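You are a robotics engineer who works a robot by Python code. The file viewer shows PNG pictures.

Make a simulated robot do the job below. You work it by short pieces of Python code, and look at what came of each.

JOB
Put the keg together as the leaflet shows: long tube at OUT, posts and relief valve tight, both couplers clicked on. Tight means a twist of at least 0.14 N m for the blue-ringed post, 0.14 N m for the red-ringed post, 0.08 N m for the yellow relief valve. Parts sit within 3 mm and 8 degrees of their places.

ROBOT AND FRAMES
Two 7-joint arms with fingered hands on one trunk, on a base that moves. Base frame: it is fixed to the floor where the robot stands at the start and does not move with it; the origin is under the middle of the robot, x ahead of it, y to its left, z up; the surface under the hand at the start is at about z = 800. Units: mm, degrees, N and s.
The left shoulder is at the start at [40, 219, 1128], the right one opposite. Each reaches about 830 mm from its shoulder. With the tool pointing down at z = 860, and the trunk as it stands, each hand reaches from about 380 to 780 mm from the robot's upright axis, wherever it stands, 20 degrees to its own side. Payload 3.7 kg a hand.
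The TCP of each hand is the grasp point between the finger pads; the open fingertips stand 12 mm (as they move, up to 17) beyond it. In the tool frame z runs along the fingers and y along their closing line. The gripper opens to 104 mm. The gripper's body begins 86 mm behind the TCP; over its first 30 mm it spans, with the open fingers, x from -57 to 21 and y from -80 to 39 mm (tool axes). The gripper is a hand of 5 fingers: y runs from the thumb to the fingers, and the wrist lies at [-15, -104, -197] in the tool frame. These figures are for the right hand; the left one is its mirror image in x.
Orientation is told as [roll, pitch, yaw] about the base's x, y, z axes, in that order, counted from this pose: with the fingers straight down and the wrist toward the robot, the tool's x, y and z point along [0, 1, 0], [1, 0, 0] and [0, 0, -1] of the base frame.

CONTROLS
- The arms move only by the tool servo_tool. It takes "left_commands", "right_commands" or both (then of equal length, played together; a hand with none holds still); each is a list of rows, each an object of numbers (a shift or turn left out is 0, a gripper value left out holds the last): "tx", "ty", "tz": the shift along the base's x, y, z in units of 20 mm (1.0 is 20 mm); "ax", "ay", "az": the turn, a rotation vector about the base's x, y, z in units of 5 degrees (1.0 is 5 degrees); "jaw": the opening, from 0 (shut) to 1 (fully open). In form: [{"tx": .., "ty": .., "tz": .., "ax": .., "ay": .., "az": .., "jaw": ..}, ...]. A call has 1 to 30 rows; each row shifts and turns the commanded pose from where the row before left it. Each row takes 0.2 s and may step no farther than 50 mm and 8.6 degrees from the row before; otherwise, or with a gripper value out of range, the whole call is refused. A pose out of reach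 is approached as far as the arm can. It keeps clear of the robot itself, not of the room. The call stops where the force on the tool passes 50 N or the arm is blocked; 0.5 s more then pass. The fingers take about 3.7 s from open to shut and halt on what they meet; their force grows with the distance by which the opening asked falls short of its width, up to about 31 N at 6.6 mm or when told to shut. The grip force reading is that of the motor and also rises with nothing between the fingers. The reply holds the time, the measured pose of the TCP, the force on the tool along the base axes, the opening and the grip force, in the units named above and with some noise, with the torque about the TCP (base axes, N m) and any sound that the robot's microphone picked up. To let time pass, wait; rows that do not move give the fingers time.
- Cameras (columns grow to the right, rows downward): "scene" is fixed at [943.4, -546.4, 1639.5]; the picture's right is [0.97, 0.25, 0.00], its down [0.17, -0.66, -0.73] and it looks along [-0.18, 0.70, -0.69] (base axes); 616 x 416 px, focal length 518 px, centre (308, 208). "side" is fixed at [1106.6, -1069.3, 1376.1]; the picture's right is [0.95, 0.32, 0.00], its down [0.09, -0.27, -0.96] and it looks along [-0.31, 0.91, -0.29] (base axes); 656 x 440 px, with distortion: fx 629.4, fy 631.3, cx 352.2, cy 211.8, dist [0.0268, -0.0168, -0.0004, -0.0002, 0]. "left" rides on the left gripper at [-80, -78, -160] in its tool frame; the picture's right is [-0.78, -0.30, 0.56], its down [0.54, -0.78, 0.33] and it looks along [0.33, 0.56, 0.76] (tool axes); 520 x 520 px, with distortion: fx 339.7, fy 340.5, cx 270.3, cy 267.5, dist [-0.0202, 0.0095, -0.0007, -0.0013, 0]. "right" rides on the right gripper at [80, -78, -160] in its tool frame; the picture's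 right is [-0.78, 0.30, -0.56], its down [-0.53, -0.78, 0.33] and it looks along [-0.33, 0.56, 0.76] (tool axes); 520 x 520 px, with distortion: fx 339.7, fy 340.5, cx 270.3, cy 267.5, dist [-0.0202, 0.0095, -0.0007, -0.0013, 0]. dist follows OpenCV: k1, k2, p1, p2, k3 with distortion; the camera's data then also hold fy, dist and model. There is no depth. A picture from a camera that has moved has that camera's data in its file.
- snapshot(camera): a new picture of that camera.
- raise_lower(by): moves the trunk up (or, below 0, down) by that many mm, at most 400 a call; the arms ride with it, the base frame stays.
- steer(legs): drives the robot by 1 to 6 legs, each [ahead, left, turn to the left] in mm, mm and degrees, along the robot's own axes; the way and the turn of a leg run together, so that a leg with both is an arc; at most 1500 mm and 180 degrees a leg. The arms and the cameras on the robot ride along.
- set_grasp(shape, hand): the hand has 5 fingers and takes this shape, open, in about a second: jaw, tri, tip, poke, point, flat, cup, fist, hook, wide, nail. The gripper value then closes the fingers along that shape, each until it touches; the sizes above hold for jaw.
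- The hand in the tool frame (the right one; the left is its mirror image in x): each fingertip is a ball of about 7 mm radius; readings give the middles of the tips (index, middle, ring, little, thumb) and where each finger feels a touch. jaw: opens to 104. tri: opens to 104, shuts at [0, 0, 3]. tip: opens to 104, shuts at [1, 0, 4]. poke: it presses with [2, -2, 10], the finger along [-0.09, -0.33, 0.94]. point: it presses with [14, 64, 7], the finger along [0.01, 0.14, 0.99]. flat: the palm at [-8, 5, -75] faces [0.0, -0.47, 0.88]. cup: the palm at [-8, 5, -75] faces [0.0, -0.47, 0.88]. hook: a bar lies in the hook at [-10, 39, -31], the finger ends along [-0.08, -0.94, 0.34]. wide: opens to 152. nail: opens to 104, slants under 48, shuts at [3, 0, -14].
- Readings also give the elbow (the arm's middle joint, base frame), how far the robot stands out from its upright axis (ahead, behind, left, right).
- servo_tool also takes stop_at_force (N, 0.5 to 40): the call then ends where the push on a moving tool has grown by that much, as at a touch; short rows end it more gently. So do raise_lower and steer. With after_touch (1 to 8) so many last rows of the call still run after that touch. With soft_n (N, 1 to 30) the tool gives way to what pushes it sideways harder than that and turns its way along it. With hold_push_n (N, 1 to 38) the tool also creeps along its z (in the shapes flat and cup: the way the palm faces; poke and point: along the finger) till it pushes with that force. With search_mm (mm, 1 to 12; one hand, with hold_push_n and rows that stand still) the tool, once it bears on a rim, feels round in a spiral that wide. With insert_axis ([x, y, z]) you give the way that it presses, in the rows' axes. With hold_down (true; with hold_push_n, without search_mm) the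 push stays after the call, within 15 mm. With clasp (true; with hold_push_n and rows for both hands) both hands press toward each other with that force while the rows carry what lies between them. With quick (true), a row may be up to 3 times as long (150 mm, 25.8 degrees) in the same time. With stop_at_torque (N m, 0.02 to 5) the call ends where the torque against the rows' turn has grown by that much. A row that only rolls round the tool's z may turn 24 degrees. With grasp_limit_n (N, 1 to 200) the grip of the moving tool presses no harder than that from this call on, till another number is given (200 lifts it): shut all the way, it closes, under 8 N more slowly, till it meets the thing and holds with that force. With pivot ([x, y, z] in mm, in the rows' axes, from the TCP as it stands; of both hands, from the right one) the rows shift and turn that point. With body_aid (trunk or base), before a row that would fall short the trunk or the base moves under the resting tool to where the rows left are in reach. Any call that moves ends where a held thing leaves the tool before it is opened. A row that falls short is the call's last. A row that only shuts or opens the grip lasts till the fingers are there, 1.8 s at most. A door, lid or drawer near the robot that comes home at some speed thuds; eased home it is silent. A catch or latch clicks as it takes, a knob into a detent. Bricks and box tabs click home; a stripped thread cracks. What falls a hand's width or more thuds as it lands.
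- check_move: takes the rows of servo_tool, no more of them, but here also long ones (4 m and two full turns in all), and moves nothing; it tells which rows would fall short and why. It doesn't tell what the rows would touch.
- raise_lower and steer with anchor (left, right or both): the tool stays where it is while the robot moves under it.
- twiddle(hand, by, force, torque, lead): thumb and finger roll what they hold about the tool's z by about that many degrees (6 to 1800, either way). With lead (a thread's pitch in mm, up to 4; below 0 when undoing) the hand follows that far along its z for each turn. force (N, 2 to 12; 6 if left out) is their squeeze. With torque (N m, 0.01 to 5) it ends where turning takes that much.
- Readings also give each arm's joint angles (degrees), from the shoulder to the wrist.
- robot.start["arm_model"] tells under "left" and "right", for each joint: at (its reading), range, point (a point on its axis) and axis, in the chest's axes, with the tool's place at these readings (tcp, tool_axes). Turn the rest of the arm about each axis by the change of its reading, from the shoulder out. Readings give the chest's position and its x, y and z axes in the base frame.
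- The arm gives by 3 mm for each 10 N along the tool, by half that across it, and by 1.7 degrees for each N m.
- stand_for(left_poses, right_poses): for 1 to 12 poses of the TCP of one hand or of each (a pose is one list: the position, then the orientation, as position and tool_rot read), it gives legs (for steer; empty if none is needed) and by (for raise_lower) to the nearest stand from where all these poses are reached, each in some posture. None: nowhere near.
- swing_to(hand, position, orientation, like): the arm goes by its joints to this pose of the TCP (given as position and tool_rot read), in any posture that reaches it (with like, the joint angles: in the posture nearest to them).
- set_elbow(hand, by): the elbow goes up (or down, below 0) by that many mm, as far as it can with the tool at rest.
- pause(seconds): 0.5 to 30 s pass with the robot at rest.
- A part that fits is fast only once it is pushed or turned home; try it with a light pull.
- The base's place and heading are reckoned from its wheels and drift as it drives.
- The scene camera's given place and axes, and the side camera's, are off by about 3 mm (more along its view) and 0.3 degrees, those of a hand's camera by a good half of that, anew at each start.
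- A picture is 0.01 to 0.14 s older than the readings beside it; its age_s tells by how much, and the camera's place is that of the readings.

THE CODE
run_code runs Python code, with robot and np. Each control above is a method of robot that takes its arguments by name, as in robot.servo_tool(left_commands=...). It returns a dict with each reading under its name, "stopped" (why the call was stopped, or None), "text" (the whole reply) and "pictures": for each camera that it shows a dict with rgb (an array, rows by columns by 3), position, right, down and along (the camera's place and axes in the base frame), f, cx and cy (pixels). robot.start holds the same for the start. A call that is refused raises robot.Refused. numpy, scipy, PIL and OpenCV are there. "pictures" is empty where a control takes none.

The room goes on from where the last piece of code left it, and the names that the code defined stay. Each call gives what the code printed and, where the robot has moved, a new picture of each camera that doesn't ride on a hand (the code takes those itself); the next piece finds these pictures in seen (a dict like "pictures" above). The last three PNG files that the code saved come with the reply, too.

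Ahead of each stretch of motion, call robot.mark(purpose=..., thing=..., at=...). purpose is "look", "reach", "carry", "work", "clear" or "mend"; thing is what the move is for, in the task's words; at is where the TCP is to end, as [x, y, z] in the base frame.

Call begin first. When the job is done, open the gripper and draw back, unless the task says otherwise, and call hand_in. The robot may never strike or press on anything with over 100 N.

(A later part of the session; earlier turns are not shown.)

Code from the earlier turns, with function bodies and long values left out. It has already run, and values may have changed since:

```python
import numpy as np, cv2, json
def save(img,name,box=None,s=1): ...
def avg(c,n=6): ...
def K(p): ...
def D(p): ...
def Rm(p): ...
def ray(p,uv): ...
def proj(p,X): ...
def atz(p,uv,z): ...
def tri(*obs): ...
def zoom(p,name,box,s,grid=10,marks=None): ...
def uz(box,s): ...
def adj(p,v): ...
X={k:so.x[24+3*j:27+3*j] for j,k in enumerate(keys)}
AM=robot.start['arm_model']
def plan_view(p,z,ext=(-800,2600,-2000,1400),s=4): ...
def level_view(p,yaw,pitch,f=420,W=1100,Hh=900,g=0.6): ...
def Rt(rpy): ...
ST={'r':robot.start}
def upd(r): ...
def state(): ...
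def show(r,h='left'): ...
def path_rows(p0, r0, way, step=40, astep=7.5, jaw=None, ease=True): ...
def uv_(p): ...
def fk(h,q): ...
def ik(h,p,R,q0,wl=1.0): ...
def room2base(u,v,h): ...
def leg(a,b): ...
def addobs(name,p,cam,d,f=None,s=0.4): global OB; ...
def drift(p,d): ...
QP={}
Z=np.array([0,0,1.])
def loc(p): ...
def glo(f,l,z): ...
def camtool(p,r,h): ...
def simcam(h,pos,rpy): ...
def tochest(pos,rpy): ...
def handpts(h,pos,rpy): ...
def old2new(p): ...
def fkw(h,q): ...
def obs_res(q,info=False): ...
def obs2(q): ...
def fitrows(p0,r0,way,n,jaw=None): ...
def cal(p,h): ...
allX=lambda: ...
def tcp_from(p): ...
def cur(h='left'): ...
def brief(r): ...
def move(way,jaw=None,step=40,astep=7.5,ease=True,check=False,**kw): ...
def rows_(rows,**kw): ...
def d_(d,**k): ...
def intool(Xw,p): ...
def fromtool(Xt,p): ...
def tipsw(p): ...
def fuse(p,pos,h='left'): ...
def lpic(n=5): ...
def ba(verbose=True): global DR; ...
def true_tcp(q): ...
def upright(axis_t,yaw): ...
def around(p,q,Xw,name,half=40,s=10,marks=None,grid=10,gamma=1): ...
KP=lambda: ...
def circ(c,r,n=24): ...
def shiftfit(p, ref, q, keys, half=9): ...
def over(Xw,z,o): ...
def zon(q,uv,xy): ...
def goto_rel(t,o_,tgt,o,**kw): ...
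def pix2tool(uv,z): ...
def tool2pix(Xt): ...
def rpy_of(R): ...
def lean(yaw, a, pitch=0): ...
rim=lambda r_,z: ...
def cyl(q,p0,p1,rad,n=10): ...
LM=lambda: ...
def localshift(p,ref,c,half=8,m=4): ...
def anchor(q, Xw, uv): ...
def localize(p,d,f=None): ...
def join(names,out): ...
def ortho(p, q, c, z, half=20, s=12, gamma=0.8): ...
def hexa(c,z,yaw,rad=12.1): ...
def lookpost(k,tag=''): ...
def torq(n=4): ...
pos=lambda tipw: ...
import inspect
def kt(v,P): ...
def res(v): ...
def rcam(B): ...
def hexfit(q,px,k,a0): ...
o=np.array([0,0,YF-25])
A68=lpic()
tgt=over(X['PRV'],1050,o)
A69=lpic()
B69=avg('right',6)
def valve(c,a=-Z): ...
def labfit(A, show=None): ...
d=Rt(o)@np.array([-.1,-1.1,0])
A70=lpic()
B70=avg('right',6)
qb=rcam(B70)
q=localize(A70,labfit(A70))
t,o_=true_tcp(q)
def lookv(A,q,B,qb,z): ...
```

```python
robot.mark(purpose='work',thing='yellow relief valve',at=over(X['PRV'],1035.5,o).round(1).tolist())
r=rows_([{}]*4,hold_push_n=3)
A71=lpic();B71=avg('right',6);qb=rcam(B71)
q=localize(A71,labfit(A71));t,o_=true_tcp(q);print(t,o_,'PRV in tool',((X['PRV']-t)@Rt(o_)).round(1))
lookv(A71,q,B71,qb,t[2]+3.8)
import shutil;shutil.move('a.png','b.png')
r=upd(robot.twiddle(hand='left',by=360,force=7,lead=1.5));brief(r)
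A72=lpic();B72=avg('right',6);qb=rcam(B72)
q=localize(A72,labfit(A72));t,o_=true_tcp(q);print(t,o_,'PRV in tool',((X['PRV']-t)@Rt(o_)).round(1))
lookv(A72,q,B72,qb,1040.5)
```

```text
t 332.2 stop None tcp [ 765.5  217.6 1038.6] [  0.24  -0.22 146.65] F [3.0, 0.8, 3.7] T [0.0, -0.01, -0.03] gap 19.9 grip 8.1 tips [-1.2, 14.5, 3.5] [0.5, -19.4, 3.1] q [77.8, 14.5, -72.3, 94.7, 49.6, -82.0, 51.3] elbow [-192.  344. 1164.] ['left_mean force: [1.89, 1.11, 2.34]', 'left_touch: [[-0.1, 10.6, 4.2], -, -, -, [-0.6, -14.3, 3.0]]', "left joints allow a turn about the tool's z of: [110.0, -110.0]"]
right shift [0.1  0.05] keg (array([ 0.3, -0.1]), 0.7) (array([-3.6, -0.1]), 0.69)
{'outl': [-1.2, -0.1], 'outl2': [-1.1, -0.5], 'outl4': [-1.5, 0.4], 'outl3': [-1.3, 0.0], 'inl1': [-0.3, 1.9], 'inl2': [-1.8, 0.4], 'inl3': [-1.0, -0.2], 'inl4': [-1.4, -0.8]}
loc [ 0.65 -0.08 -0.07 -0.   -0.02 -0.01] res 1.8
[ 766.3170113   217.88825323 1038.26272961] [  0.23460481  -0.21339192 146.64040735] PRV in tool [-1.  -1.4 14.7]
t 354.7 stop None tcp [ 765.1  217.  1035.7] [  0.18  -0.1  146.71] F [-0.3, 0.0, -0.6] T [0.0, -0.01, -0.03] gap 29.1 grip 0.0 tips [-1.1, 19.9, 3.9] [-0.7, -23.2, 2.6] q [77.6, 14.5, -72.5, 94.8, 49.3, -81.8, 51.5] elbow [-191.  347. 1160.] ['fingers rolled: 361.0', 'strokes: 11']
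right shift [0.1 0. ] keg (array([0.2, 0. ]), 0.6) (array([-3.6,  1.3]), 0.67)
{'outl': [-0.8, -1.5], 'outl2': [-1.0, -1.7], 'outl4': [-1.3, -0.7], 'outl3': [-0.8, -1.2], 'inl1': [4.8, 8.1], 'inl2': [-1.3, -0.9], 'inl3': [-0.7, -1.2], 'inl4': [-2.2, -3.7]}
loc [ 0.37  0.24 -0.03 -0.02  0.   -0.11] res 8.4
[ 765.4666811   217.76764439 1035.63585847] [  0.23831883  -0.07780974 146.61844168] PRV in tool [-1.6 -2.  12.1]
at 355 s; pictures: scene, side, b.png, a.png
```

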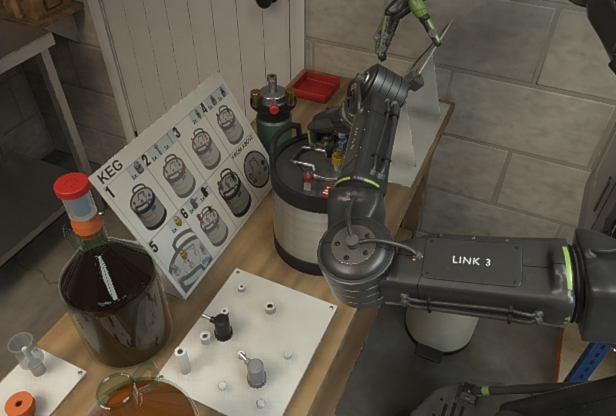

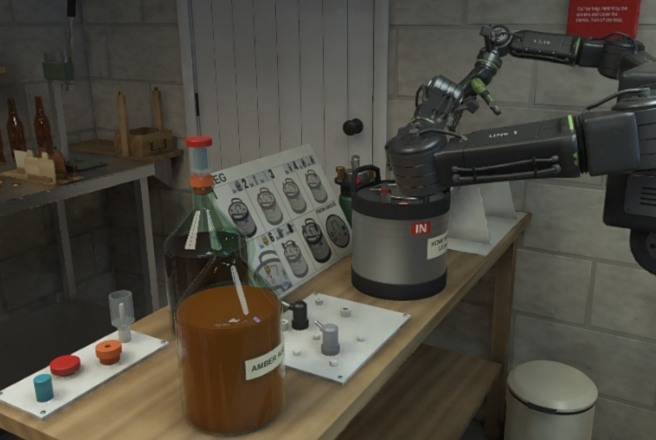

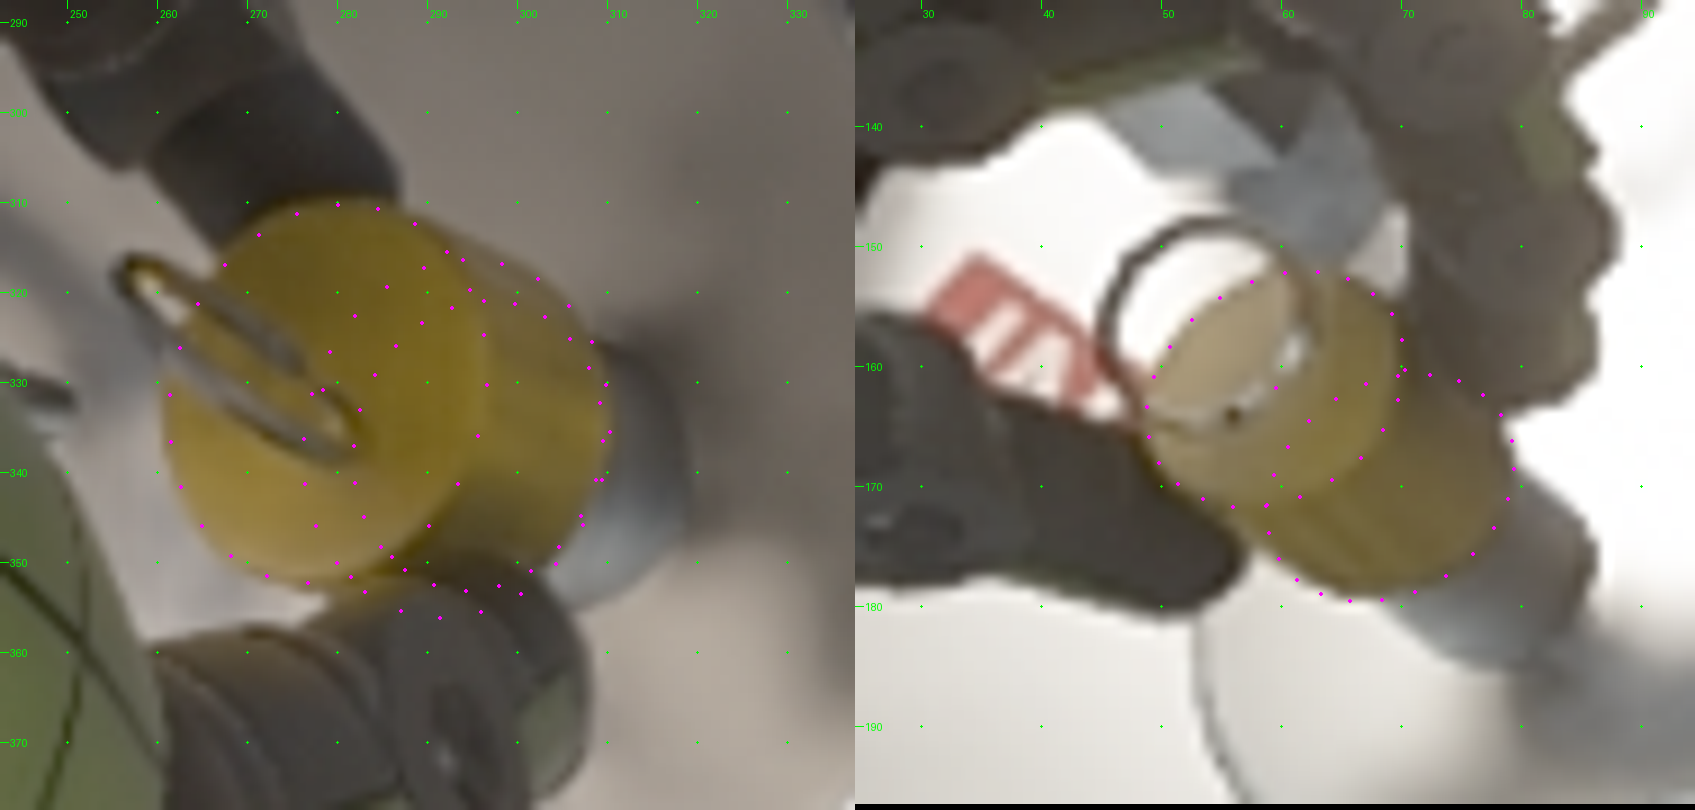

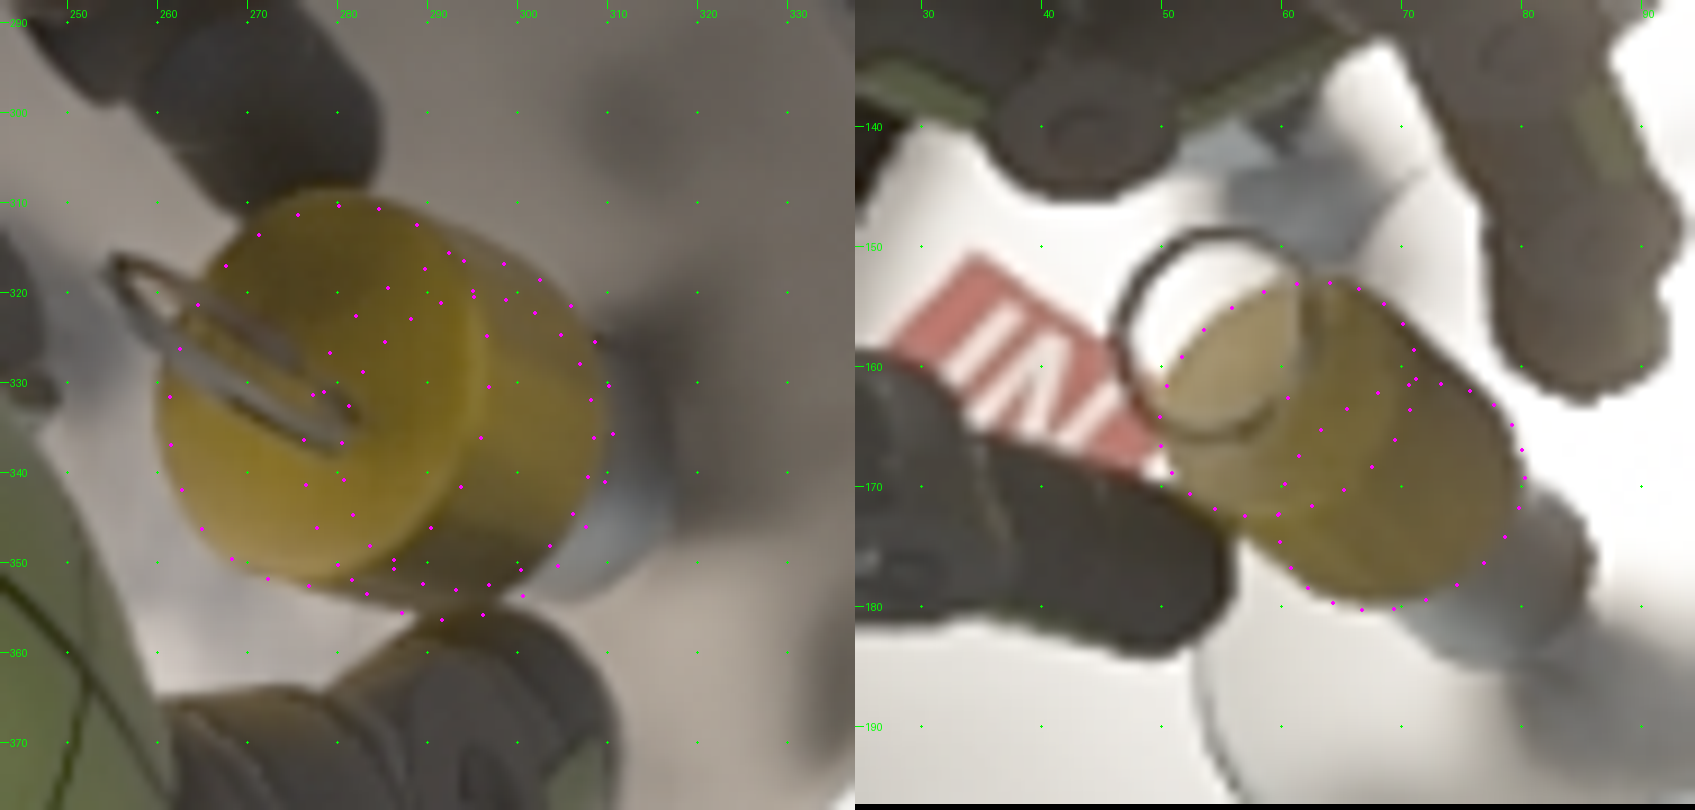

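```python
r=upd(robot.twiddle(hand='left',by=350,force=7));brief(r)
A73=lpic();B73=avg('right',6);qb=rcam(B73)
def locA(A,skip=('inl1','inl4')):
    q=localize(A,{k:v for k,v in labfit(A).items() if k not in skip});t,o_=true_tcp(q);print(t,o_);return q,t,o_
q,t,o_=locA(A73);print('PRV in tool',((X['PRV']-t)@Rt(o_)).round(1))
lookv(A73,q,B73,qb,1039.5)
```

```text
t 379.4 stop None tcp [ 765.2  217.1 1035.7] [  0.16  -0.1  146.68] F [0.9, -0.8, -0.1] T [0.07, 0.04, -0.03] gap 27.2 grip 0.1 tips [-1.3, 18.2, 4.0] [1.3, -23.8, 3.2] q [77.6, 14.5, -72.5, 94.8, 49.3, -81.8, 51.5] elbow [-191.  347. 1160.] ['left_mean force: [0.82, -0.38, 0.15]', 'fingers rolled: 350.0', 'strokes: 11']
right shift [0.1 0. ] keg (array([0.2, 0. ]), 0.6) (array([-4.2,  1. ]), 0.73)
{'outl': [-0.8, -1.3], 'outl2': [-1.1, -1.6], 'outl4': [-1.3, -0.7], 'outl3': [-1.0, -1.0], 'inl1': [3.0, 6.1], 'inl2': [-1.4, -0.9], 'inl3': [-0.6, -1.1], 'inl4': [-1.8, -3.1]}
loc [ 0.53  0.57 -0.09  0.01 -0.02 -0.  ] res 0.5
[ 766.0267961   217.68690117 1035.37573189] [  0.15370566  -0.07925791 146.68148692]
PRV in tool [-1.3 -1.5 11.8]
at 379 s; pictures: scene, side, a.png
```

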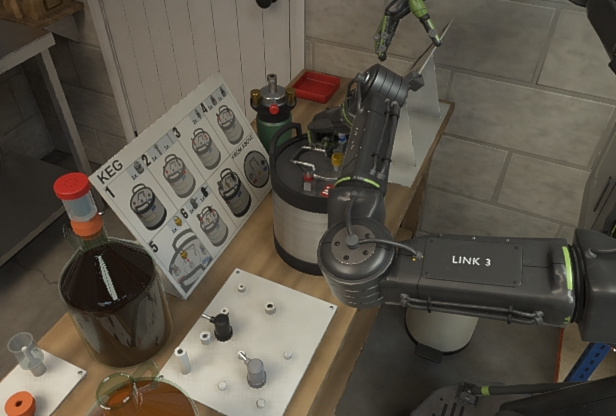

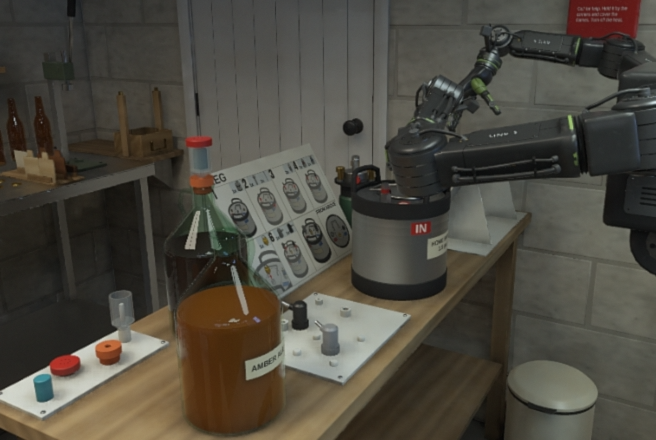

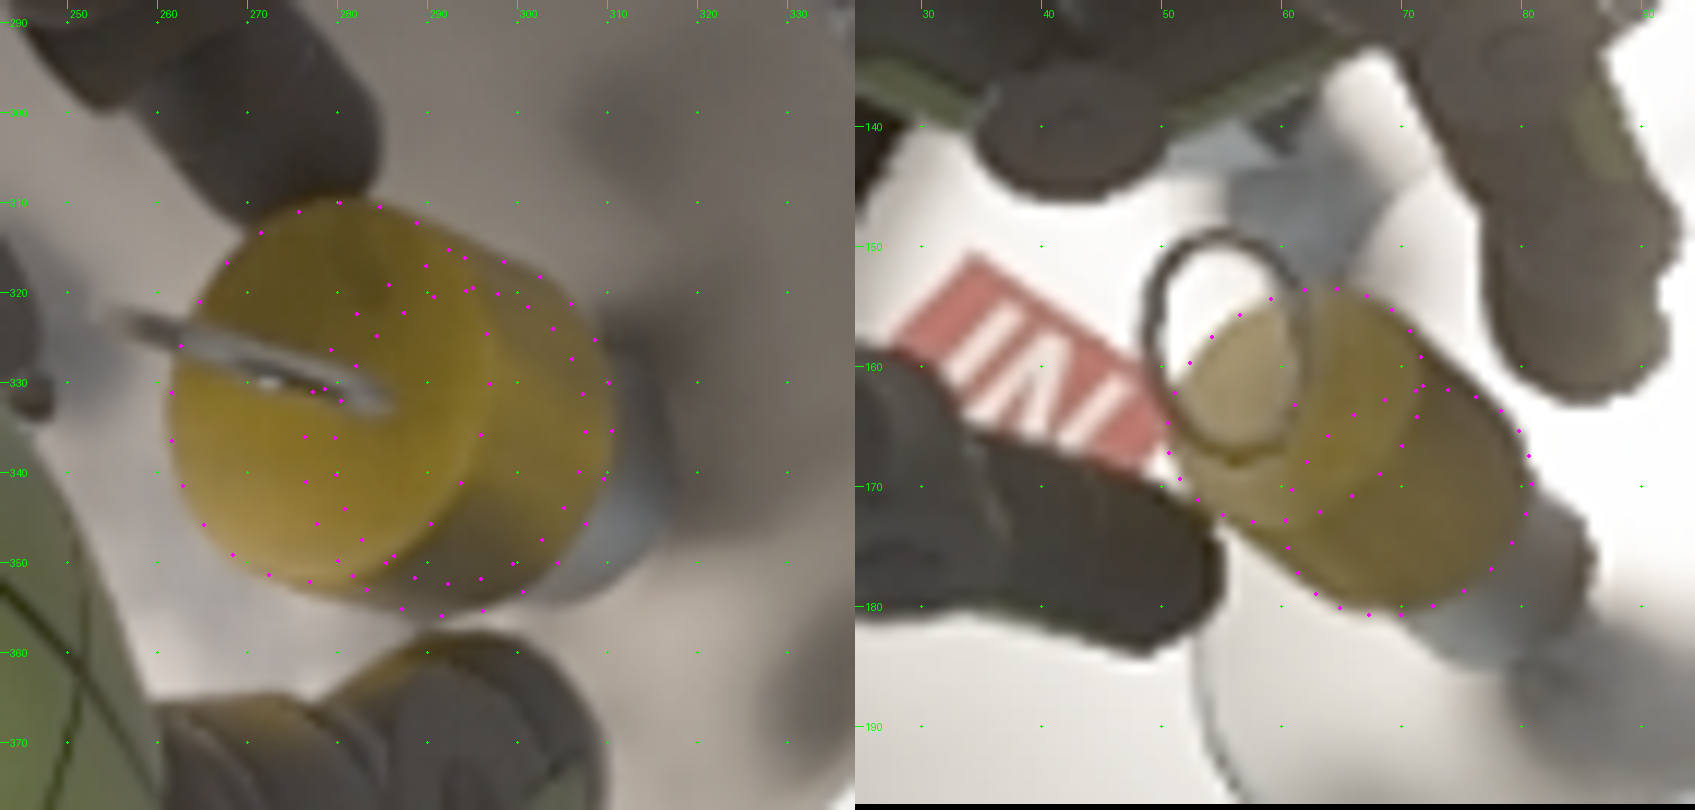

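```python
r=rows_([dict(jaw=0),{},{}],grasp_limit_n=18)
pv=X['PRV']-t;pv[2]=0
A74=lpic()
r=rows_([dict(az=-0.45)]*26,stop_at_torque=0.115,pivot=pv.tolist())
torq(4)
A75=lpic();B75=avg('right',6);qb=rcam(B75)
q,t,o_=locA(A75);print('PRV in tool',((X['PRV']-t)@Rt(o_)).round(1))
lookv(A75,q,B75,qb,1039.3)
```

```text
t 381.1 stop None tcp [ 765.2  217.2 1036.4] [  0.24  -0.11 146.73] F [0.3, -3.2, -0.4] T [-0.02, 0.04, 0.06] gap 16.3 grip 17.9 tips [-1.4, 14.5, 4.8] [0.0, -17.3, 2.8] q [77.6, 14.5, -72.5, 94.8, 49.3, -81.9, 51.5] elbow [-194.  342. 1161.] ['left_mean force: [0.52, -1.2, 0.13]', 'left_touch: [[-1.7, 10.3, 4.3], -, -, -, [-0.2, -12.5, 3.3]]', "left joints allow a turn about the tool's z of: [110.0, -110.0]"]
t 387.4 stop stopped in row 17 (left hand): the torque grew by the amount asked; the commanded pose is now the measured one tcp [ 764.6  218.7 1034.7] [ -0.03  -0.14 111.91] F [-0.5, -1.1, 0.8] T [-0.03, -0.01, 0.17] gap 15.4 grip 18.5 tips [-0.3, 14.8, 3.8] [-2.0, -16.6, 3.6] q [76.0, 17.7, -68.2, 87.3, 71.0, -69.3, 6.8] elbow [-195.  361. 1155.] ['left_touch: [[-0.8, 11.2, 4.7], -, -, -, [-2.1, -13.0, 3.3]]', "left joints allow a turn about the tool's z of: [80.0, -150.0]", 'stopped in row 17 (left hand): the torque grew by the amount asked; the commanded pose is now the measured one']
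torque [0.2  0.18 0.21 0.2 ] [-0.042  0.012  0.198] F [-0.6 -1.5  0.4]
right shift [0.1 0. ] keg (array([0.2, 0.1]), 0.54) (array([0.3, 3.3]), 0.78)
{'outl': [-1.3, -2.2], 'outl2': [-1.8, -2.2], 'outl4': [-1.5, -0.7], 'outl3': [-1.0, -1.4], 'inl1': [-1.4, -2.8], 'inl2': [-1.7, -2.4], 'inl3': [-1.8, -4.0], 'inl4': [-1.3, -3.8]}
loc [ 0.63  0.95 -1.1   0.04 -0.02  0.02] res 0.8
[ 765.21677766  217.48092363 1034.86544691] [ -0.08549904  -0.05034845 112.00982585]
PRV in tool [-2.7 -0.6 11.3]
at 389 s; pictures: scene, side, a.png
```

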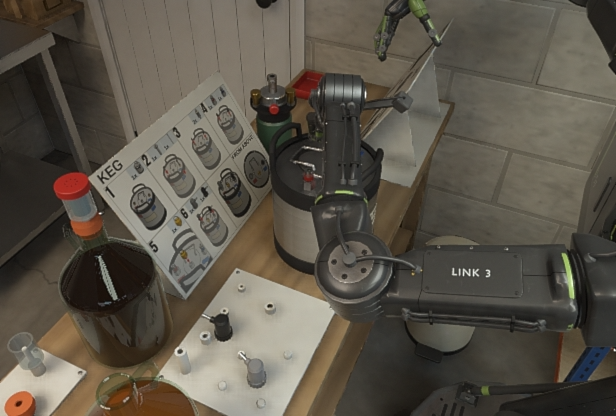

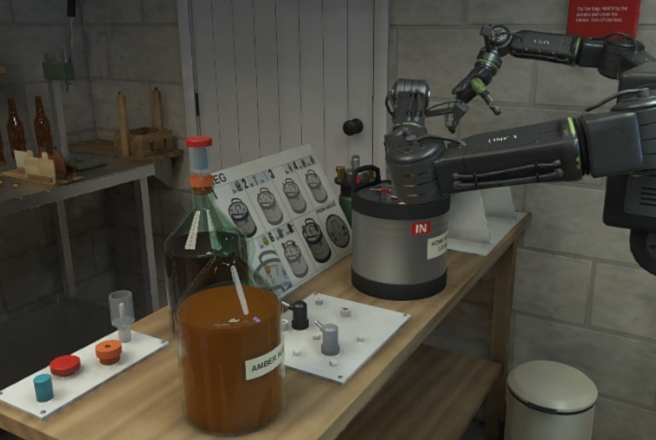

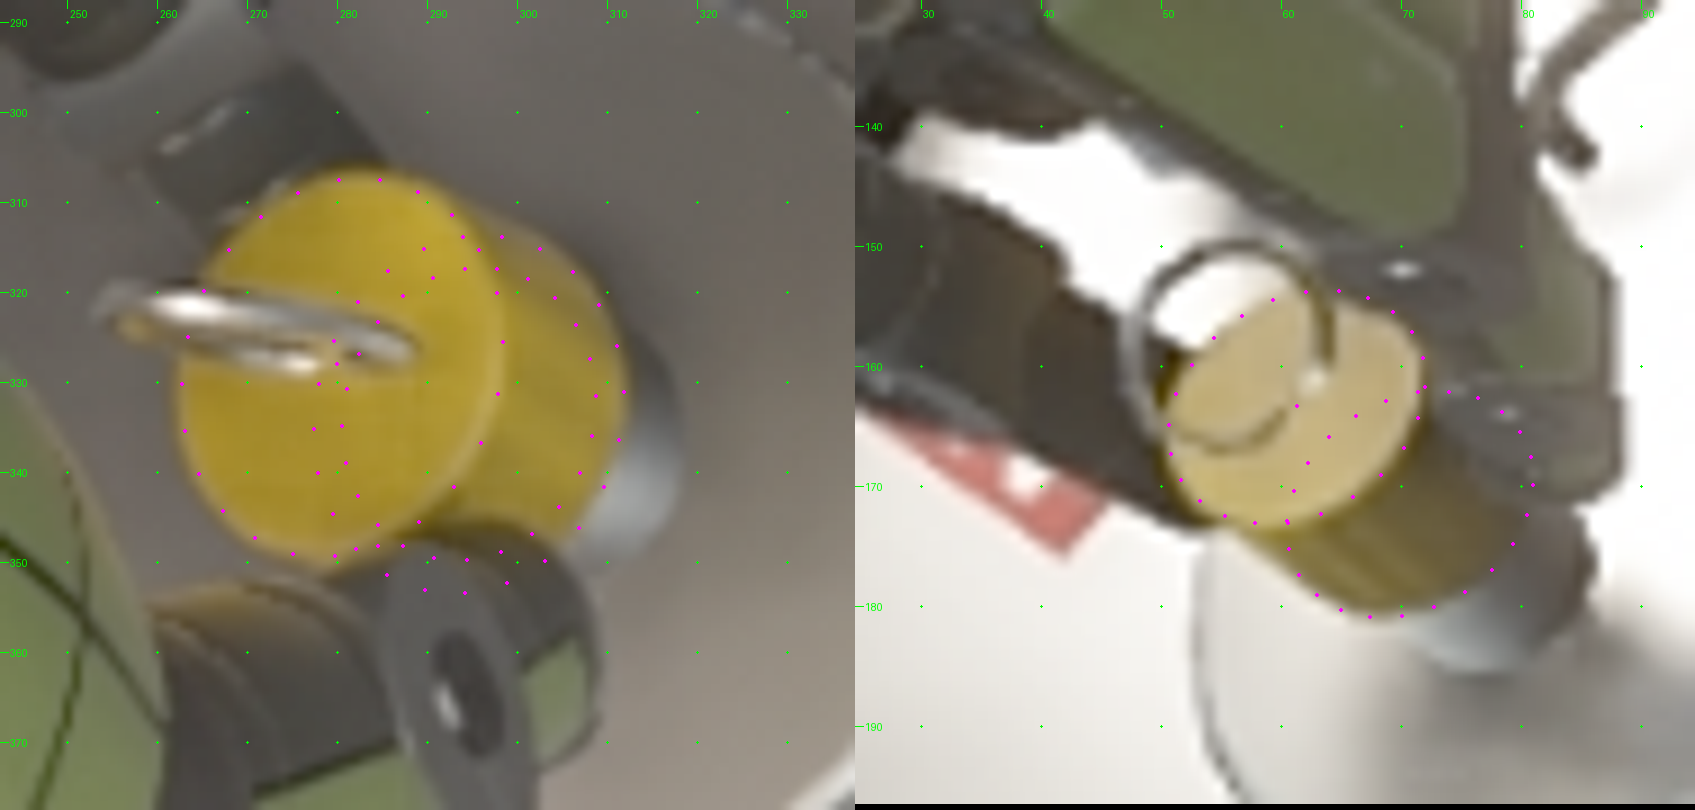

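```python
S75=avg('side',10);C75=avg('scene',10)
X['black']=np.array([633.8,-72.2,856.5]);print(X['grey'])
BT={'grey':np.array([691.6,-125.8,851]),'black':np.array([595.7,-73.4,852])}
for k,nm in(('grey','a.png'),('black','b.png')):
    ax=[np.r_[X[k][:2],z] for z in np.arange(806.5,861,10)]+[BT[k]]
    c=X[k]+[-10,0,-25]
    around(S75,QP['side0'],c,'t1.png',24,16,ax,gamma=.7);around(C75,QP['scene0'],c,'t2.png',24,16,ax,gamma=.7);join(['t1.png','t2.png'],nm)
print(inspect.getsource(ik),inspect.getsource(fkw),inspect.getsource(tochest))
```

```text
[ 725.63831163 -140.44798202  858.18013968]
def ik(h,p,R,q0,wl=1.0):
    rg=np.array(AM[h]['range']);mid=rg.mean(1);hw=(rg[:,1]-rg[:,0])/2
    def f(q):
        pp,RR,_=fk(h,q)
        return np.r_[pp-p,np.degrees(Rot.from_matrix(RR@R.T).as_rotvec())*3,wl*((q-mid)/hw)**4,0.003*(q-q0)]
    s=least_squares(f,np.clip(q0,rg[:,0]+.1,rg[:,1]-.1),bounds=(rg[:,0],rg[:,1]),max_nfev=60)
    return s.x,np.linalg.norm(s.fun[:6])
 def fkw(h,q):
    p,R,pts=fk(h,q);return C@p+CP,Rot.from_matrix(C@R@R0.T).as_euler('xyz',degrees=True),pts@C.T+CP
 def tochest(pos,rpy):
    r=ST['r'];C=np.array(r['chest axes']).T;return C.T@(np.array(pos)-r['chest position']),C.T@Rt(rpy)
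at 389 s; pictures: a.png, b.png
```

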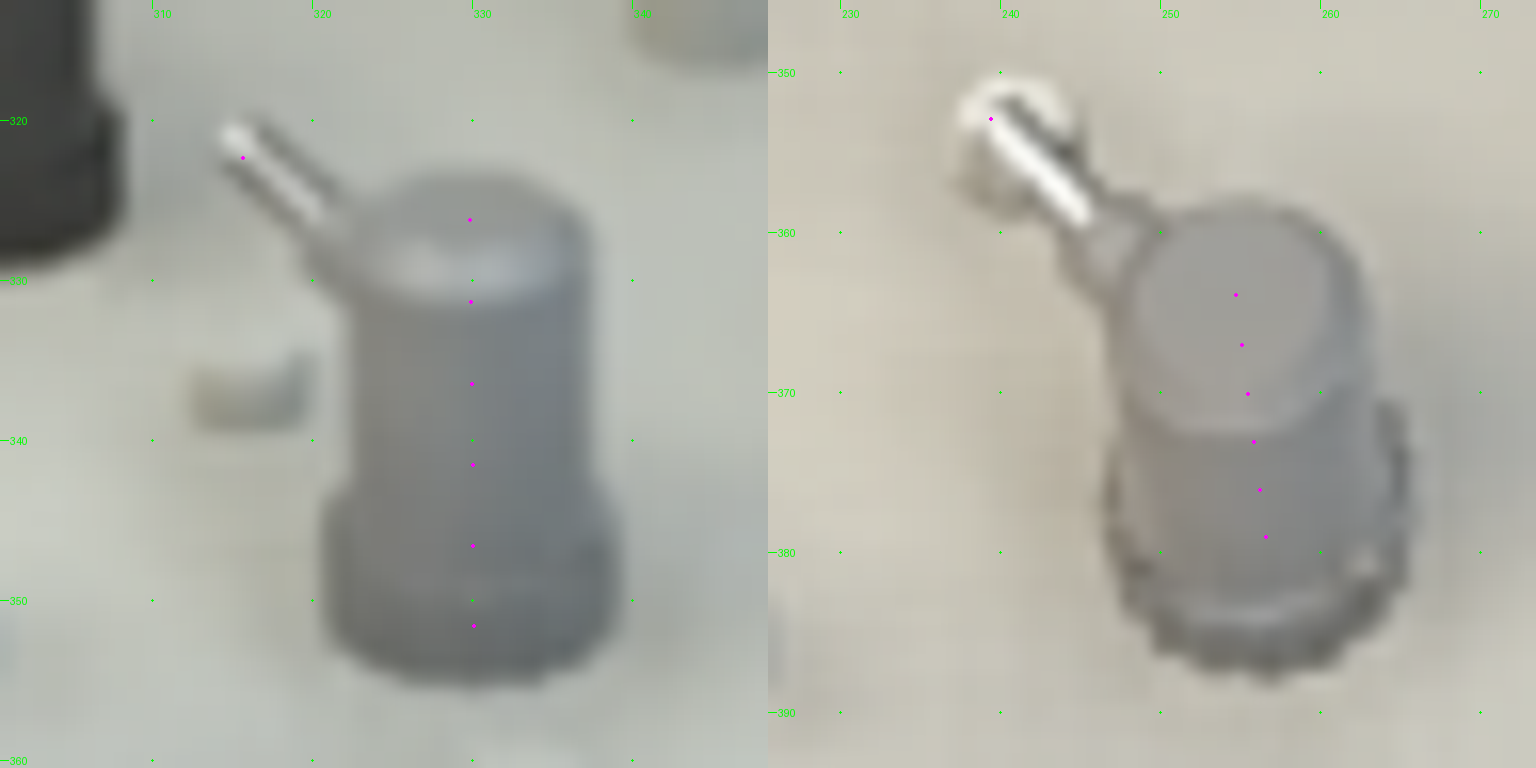

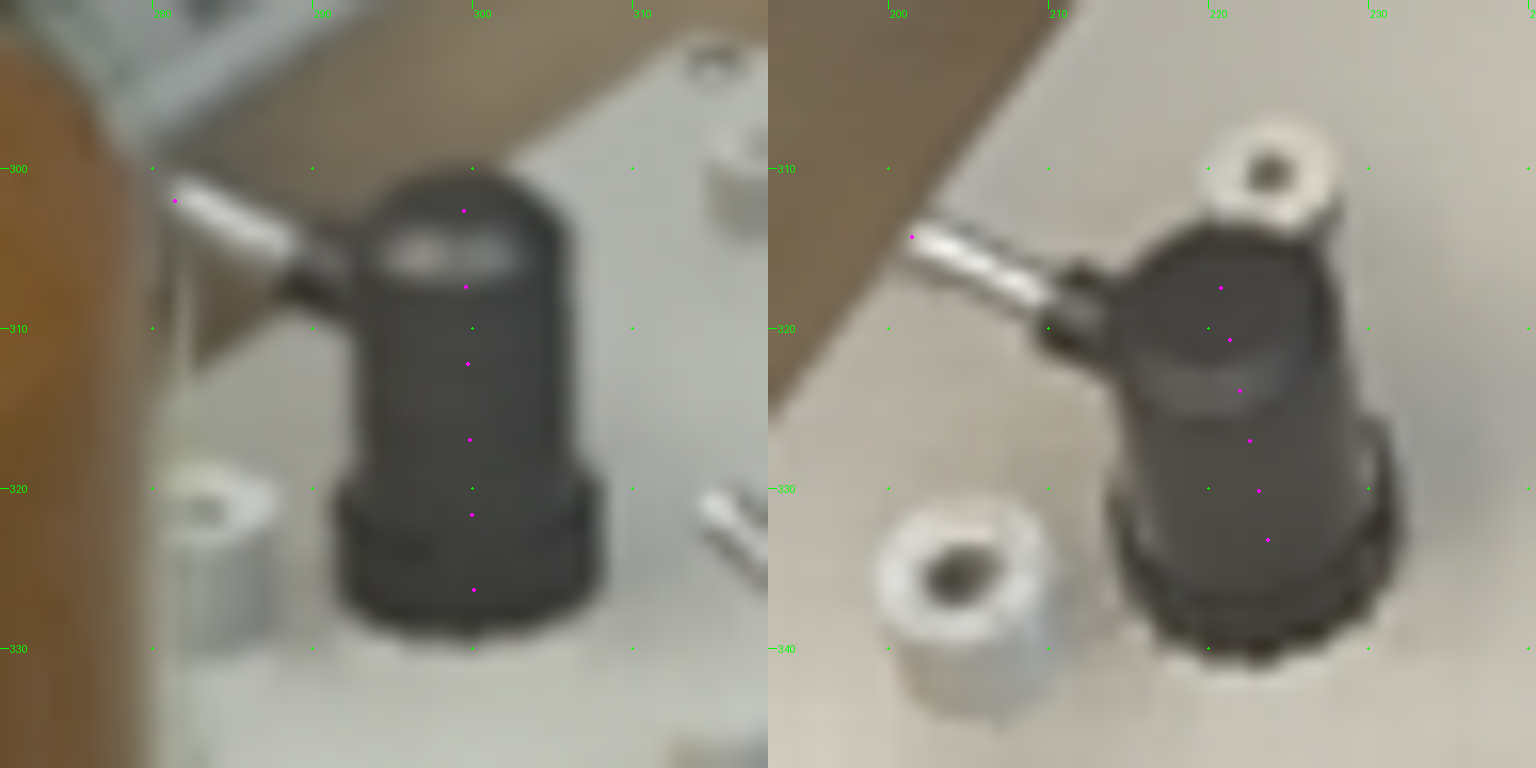

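```python
v=X['OUT']-X['IN'];YB=np.degrees(np.arctan2(v[1],v[0]));print('final barb',YB)
qn=np.array(ST['r']['left_joint angles'])
def arm(pos,rpy,q0):
    q_,e=ik('left',*tochest(pos,rpy),q0);r=ST['r'];Cc=np.array(r['chest axes']).T
    pts=fk('left',q_)[2]@Cc.T+r['chest position'];cam=np.array(pos)+Rt(rpy)@[-80,-78,-160]
    print(np.round(rpy),'q',q_.round(),'e',round(e,1),'elbow',loc(pts[3]).round(),'wrist',loc(pts[5]).round(),'cam',loc(cam).round());return q_
print(AM['left']['range'])
for k in BT:
    b=BT[k]-X[k];yb=np.degrees(np.arctan2(b[1],b[0]))%360;print(k,yb,loc(X[k]).round())
    for rel in(55,68,80,90): arm(np.r_[X[k][:2],841.5],[0,0,yb+rel],np.array([52,42,-70,89,30,-60,80.]))
p,o_=cur()
og=np.array([0,0,227.])
way=[(np.r_[p[:2],1085],[0,0,116]),(glo(-22,130,1100),[0,0,150]),(glo(-30,330,1030),[0,0,205]),(np.r_[X['grey'][:2],893],og)]
rows=path_rows(p,o_,way);print(len(rows),robot.check_move(left_commands=rows)['text'])
```

```text
final barb 79.20777502344441
[[-66.0, 170.0], [-23.0, 147.0], [-147.0, 147.0], [2.0, 144.0], [-164.0, 164.0], [-115.0, 115.0], [-172.0, 172.0]]
grey 156.7159488592495 [-35. 368. 858.]
[  0.   0. 212.] q [ 55.  53. -79. 102.  29. -81.  99.] e 0.0 elbow [-316.  525. 1109.] wrist [-125.  313. 1039.] cam [ -44.  257. 1002.]
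[  0.   0. 225.] q [ 62.  49. -87.  98.  34. -88. 112.] e 0.0 elbow [-291.  510. 1121.] wrist [-110.  294. 1039.] cam [ -19.  258. 1002.]
[  0.   0. 237.] q [ 68.  45. -94.  94.  41. -92. 124.] e 0.0 elbow [-270.  494. 1134.] wrist [ -93.  280. 1039.] cam [   4.  263. 1002.]
[  0.   0. 247.] q [ 72.  42. -98.  90.  47. -94. 132.] e 0.0 elbow [-255.  480. 1144.] wrist [ -77.  271. 1039.] cam [  21.  272. 1002.]
black 181.80399511620058 [ 65. 313. 856.]
[  0.   0. 237.] q [ 70.  25. -89.  63.  42. -87. 112.] e 0.0 elbow [-216.  397. 1121.] wrist [   7.  225. 1039.] cam [ 104.  209. 1002.]
[  0.   0. 250.] q [ 72.  20. -93.  54.  49. -90. 120.] e 0.0 elbow [-204.  369. 1129.] wrist [  28.  214. 1039.] cam [ 127.  220. 1002.]
[  0.   0. 262.] q [ 73.  14. -95.  42.  54. -93. 126.] e 0.0 elbow [-197.  338. 1131.] wrist [  50.  209. 1039.] cam [ 145.  235. 1002.]
[  0.   0. 272.] q [ 72.   8. -91.  29.  54. -95. 127.] e 0.0 elbow [-195.  304. 1126.] wrist [  68.  208. 1039.] cam [ 157.  250. 1002.]
18 every row is in reach
left fingertips at the last pose, as now bent (base frame): [[716.0, -151.0, 890.0], [733.0, -145.0, 953.0], [747.0, -155.0, 960.0], [757.0, -162.0, 964.0], [736.0, -128.0, 891.0]]
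at 389 s; pictures: scene, side
```

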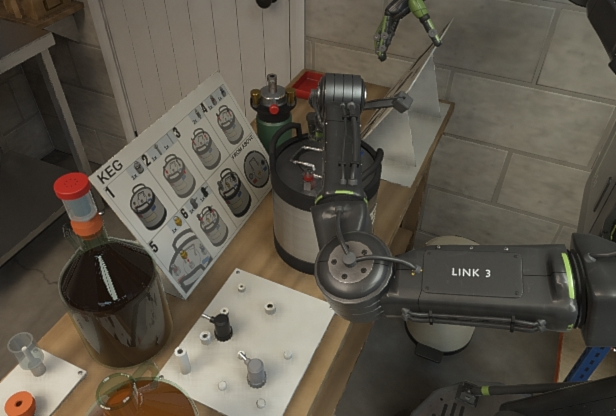

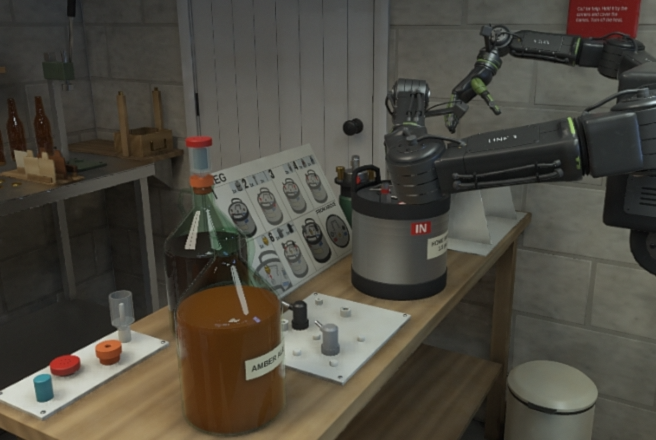

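```python
p,o_=cur()
robot.mark(purpose='clear',thing='yellow relief valve',at=np.r_[p[:2],1085].round(1).tolist())
r=rows_([dict(jaw=.34)])
robot.mark(purpose='reach',thing='grey coupler',at=np.r_[X['grey'][:2],841.5].round(1).tolist())
p,o_=cur()
way=[(np.r_[p[:2],1085],[0,0,116]),(glo(-22,130,1100),[0,0,150]),(glo(-30,330,1030),[0,0,205]),(np.r_[X['grey'][:2],888],og)]
r=move(way,jaw=.46,check=True)
A76=lpic();qa=cal(A76,'left')
zoom(A76,'a.png',(0,0,520,520),2,grid=0,marks=proj(qa,[X[k] for k in ['s1','s2','s3','s4','c1','c2','c3','c4','k1','k2','k3','k4','holder','grey','black']]+list(BT.values())))
def coup(c,yb=None,a=-Z):
    a=a/np.linalg.norm(a);u=np.cross(a,[1,0,0]);u/=np.linalg.norm(u);v=np.cross(a,u);an=np.linspace(0,2*np.pi,24,endpoint=False)
    cc=lambda h,r_:list(c+a*h+r_*(np.outer(np.cos(an),u)+np.outer(np.sin(an),v)))
    return cc(0,10)+cc(5,13.5)+cc(50.5,17)+[c]
around(A76,qa,X['grey']-20*Z,'b.png',55,9,coup(np.r_[X['grey'][:2],857])+[BT['grey']],gamma=.8)
```

```text
t 390.9 stop None tcp [ 764.8  218.7 1034.5] [ -0.05  -0.21 111.65] F [-0.2, -0.1, 0.4] T [0.01, 0.03, 0.02] gap 34.9 grip 0.0 tips [-0.1, 25.4, 4.5] [0.4, -26.2, 2.7] q [76.0, 17.6, -68.2, 87.1, 71.2, -69.2, 6.4] elbow [-195.  361. 1155.] ['left_mean force: [0.09, -0.59, -0.07]', "left joints allow a turn about the tool's z of: [80.0, -150.0]"]
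aim [ 725.6 -140.4  888. ] 18 t 395.8 stop None tcp [ 726.9 -140.3  888.8] [   0.11   -0.28 -133.06] F [0.0, -0.1, 0.2] T [0.02, 0.03, -0.01] gap 45.0 grip 0.0 tips [0.3, 31.3, 3.5] [-0.5, -32.2, 3.2] q [58.4, 49.3, -73.8, 103.3, 32.9, -98.1, 107.0] elbow [-302.  513. 1111.] ["left joints allow a turn about the tool's z of: [240.0, -80.0]"]
at 396 s; pictures: scene, side, a.png, b.png
```

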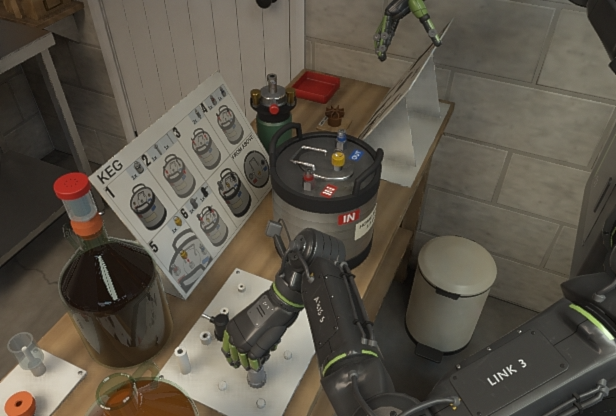

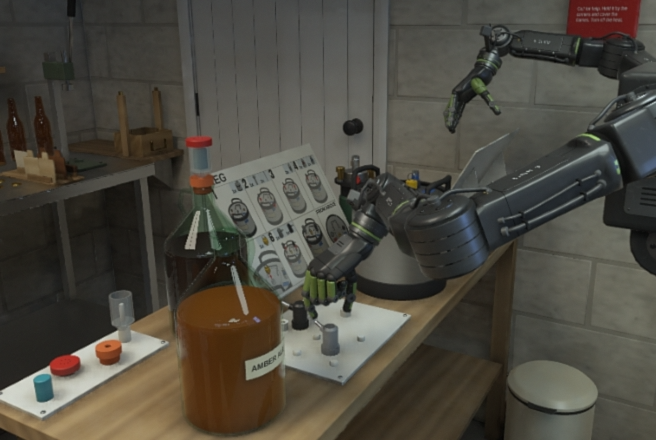

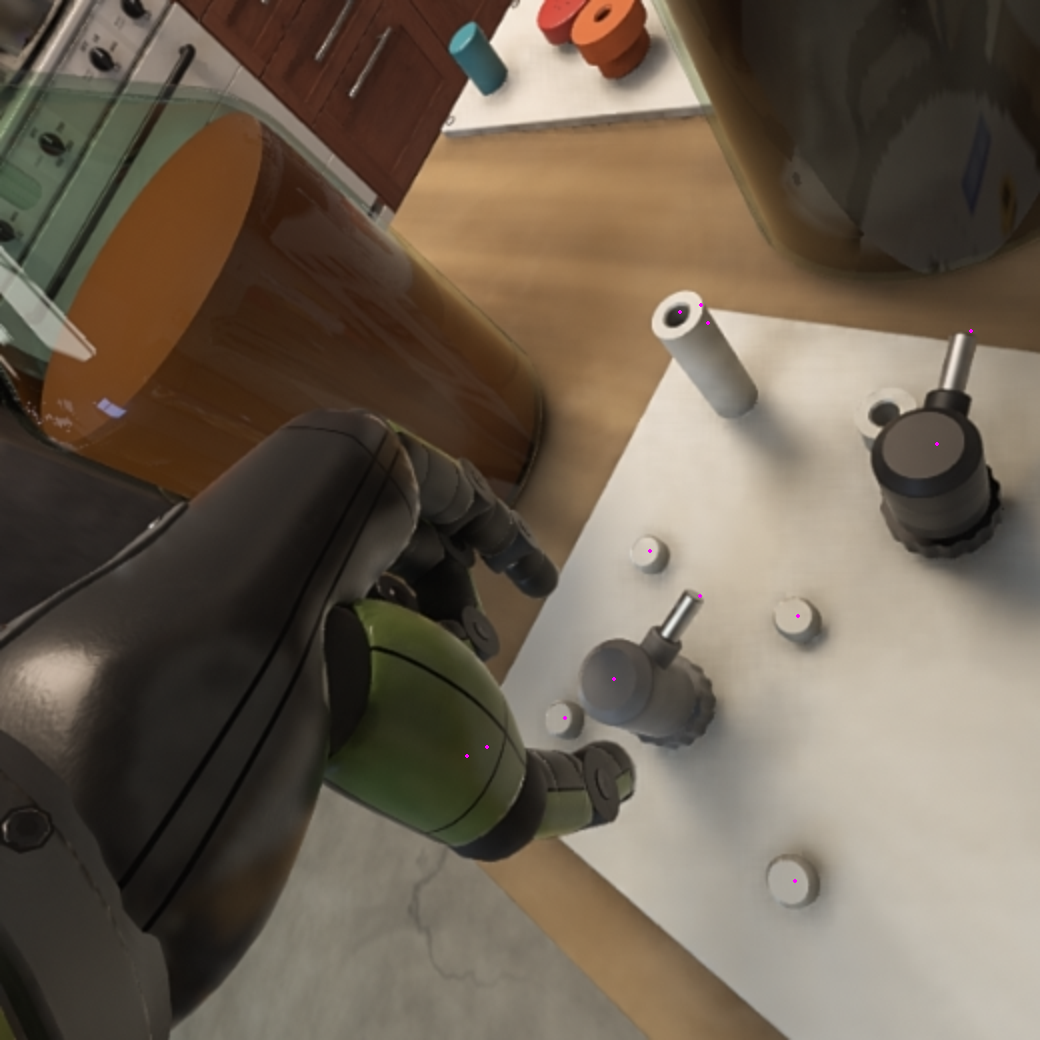

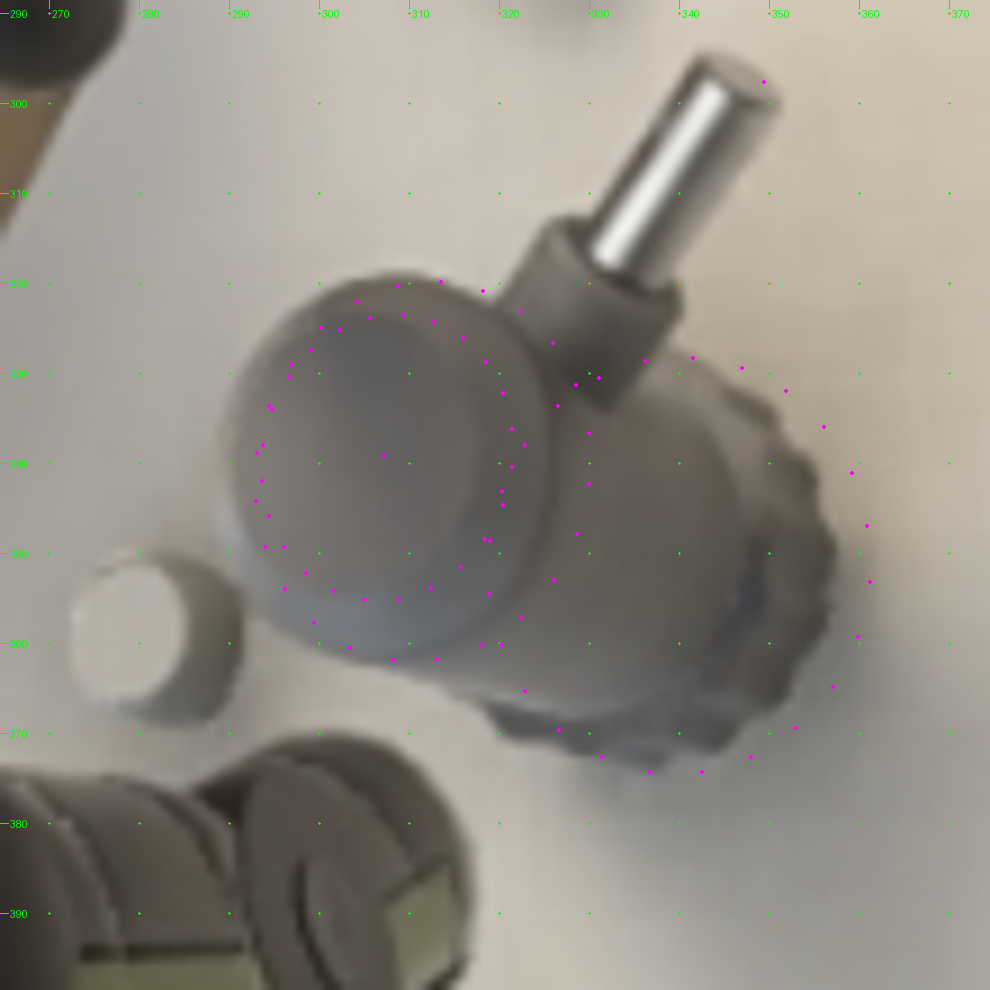

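```python
ks=['k1','k2','k3','k4','holder'];fs={}
for i,k in enumerate(ks): fs[k]=around(A76,qa,X[k],f't{i}.png',16,10,[X[k]],grid=0)
join([f't{i}.png' for i in range(len(ks))],'a.png')
fk_=around(A76,qa,X['black'],'b.png',62,8,[X['black'],BT['black']],gamma=.6)
c=proj(qa,X['grey']-20*Z).round().astype(int);fg_=uz((c[0]-55,c[1]-55),9)
```

```text
at 396 s; pictures: a.png, b.png
```

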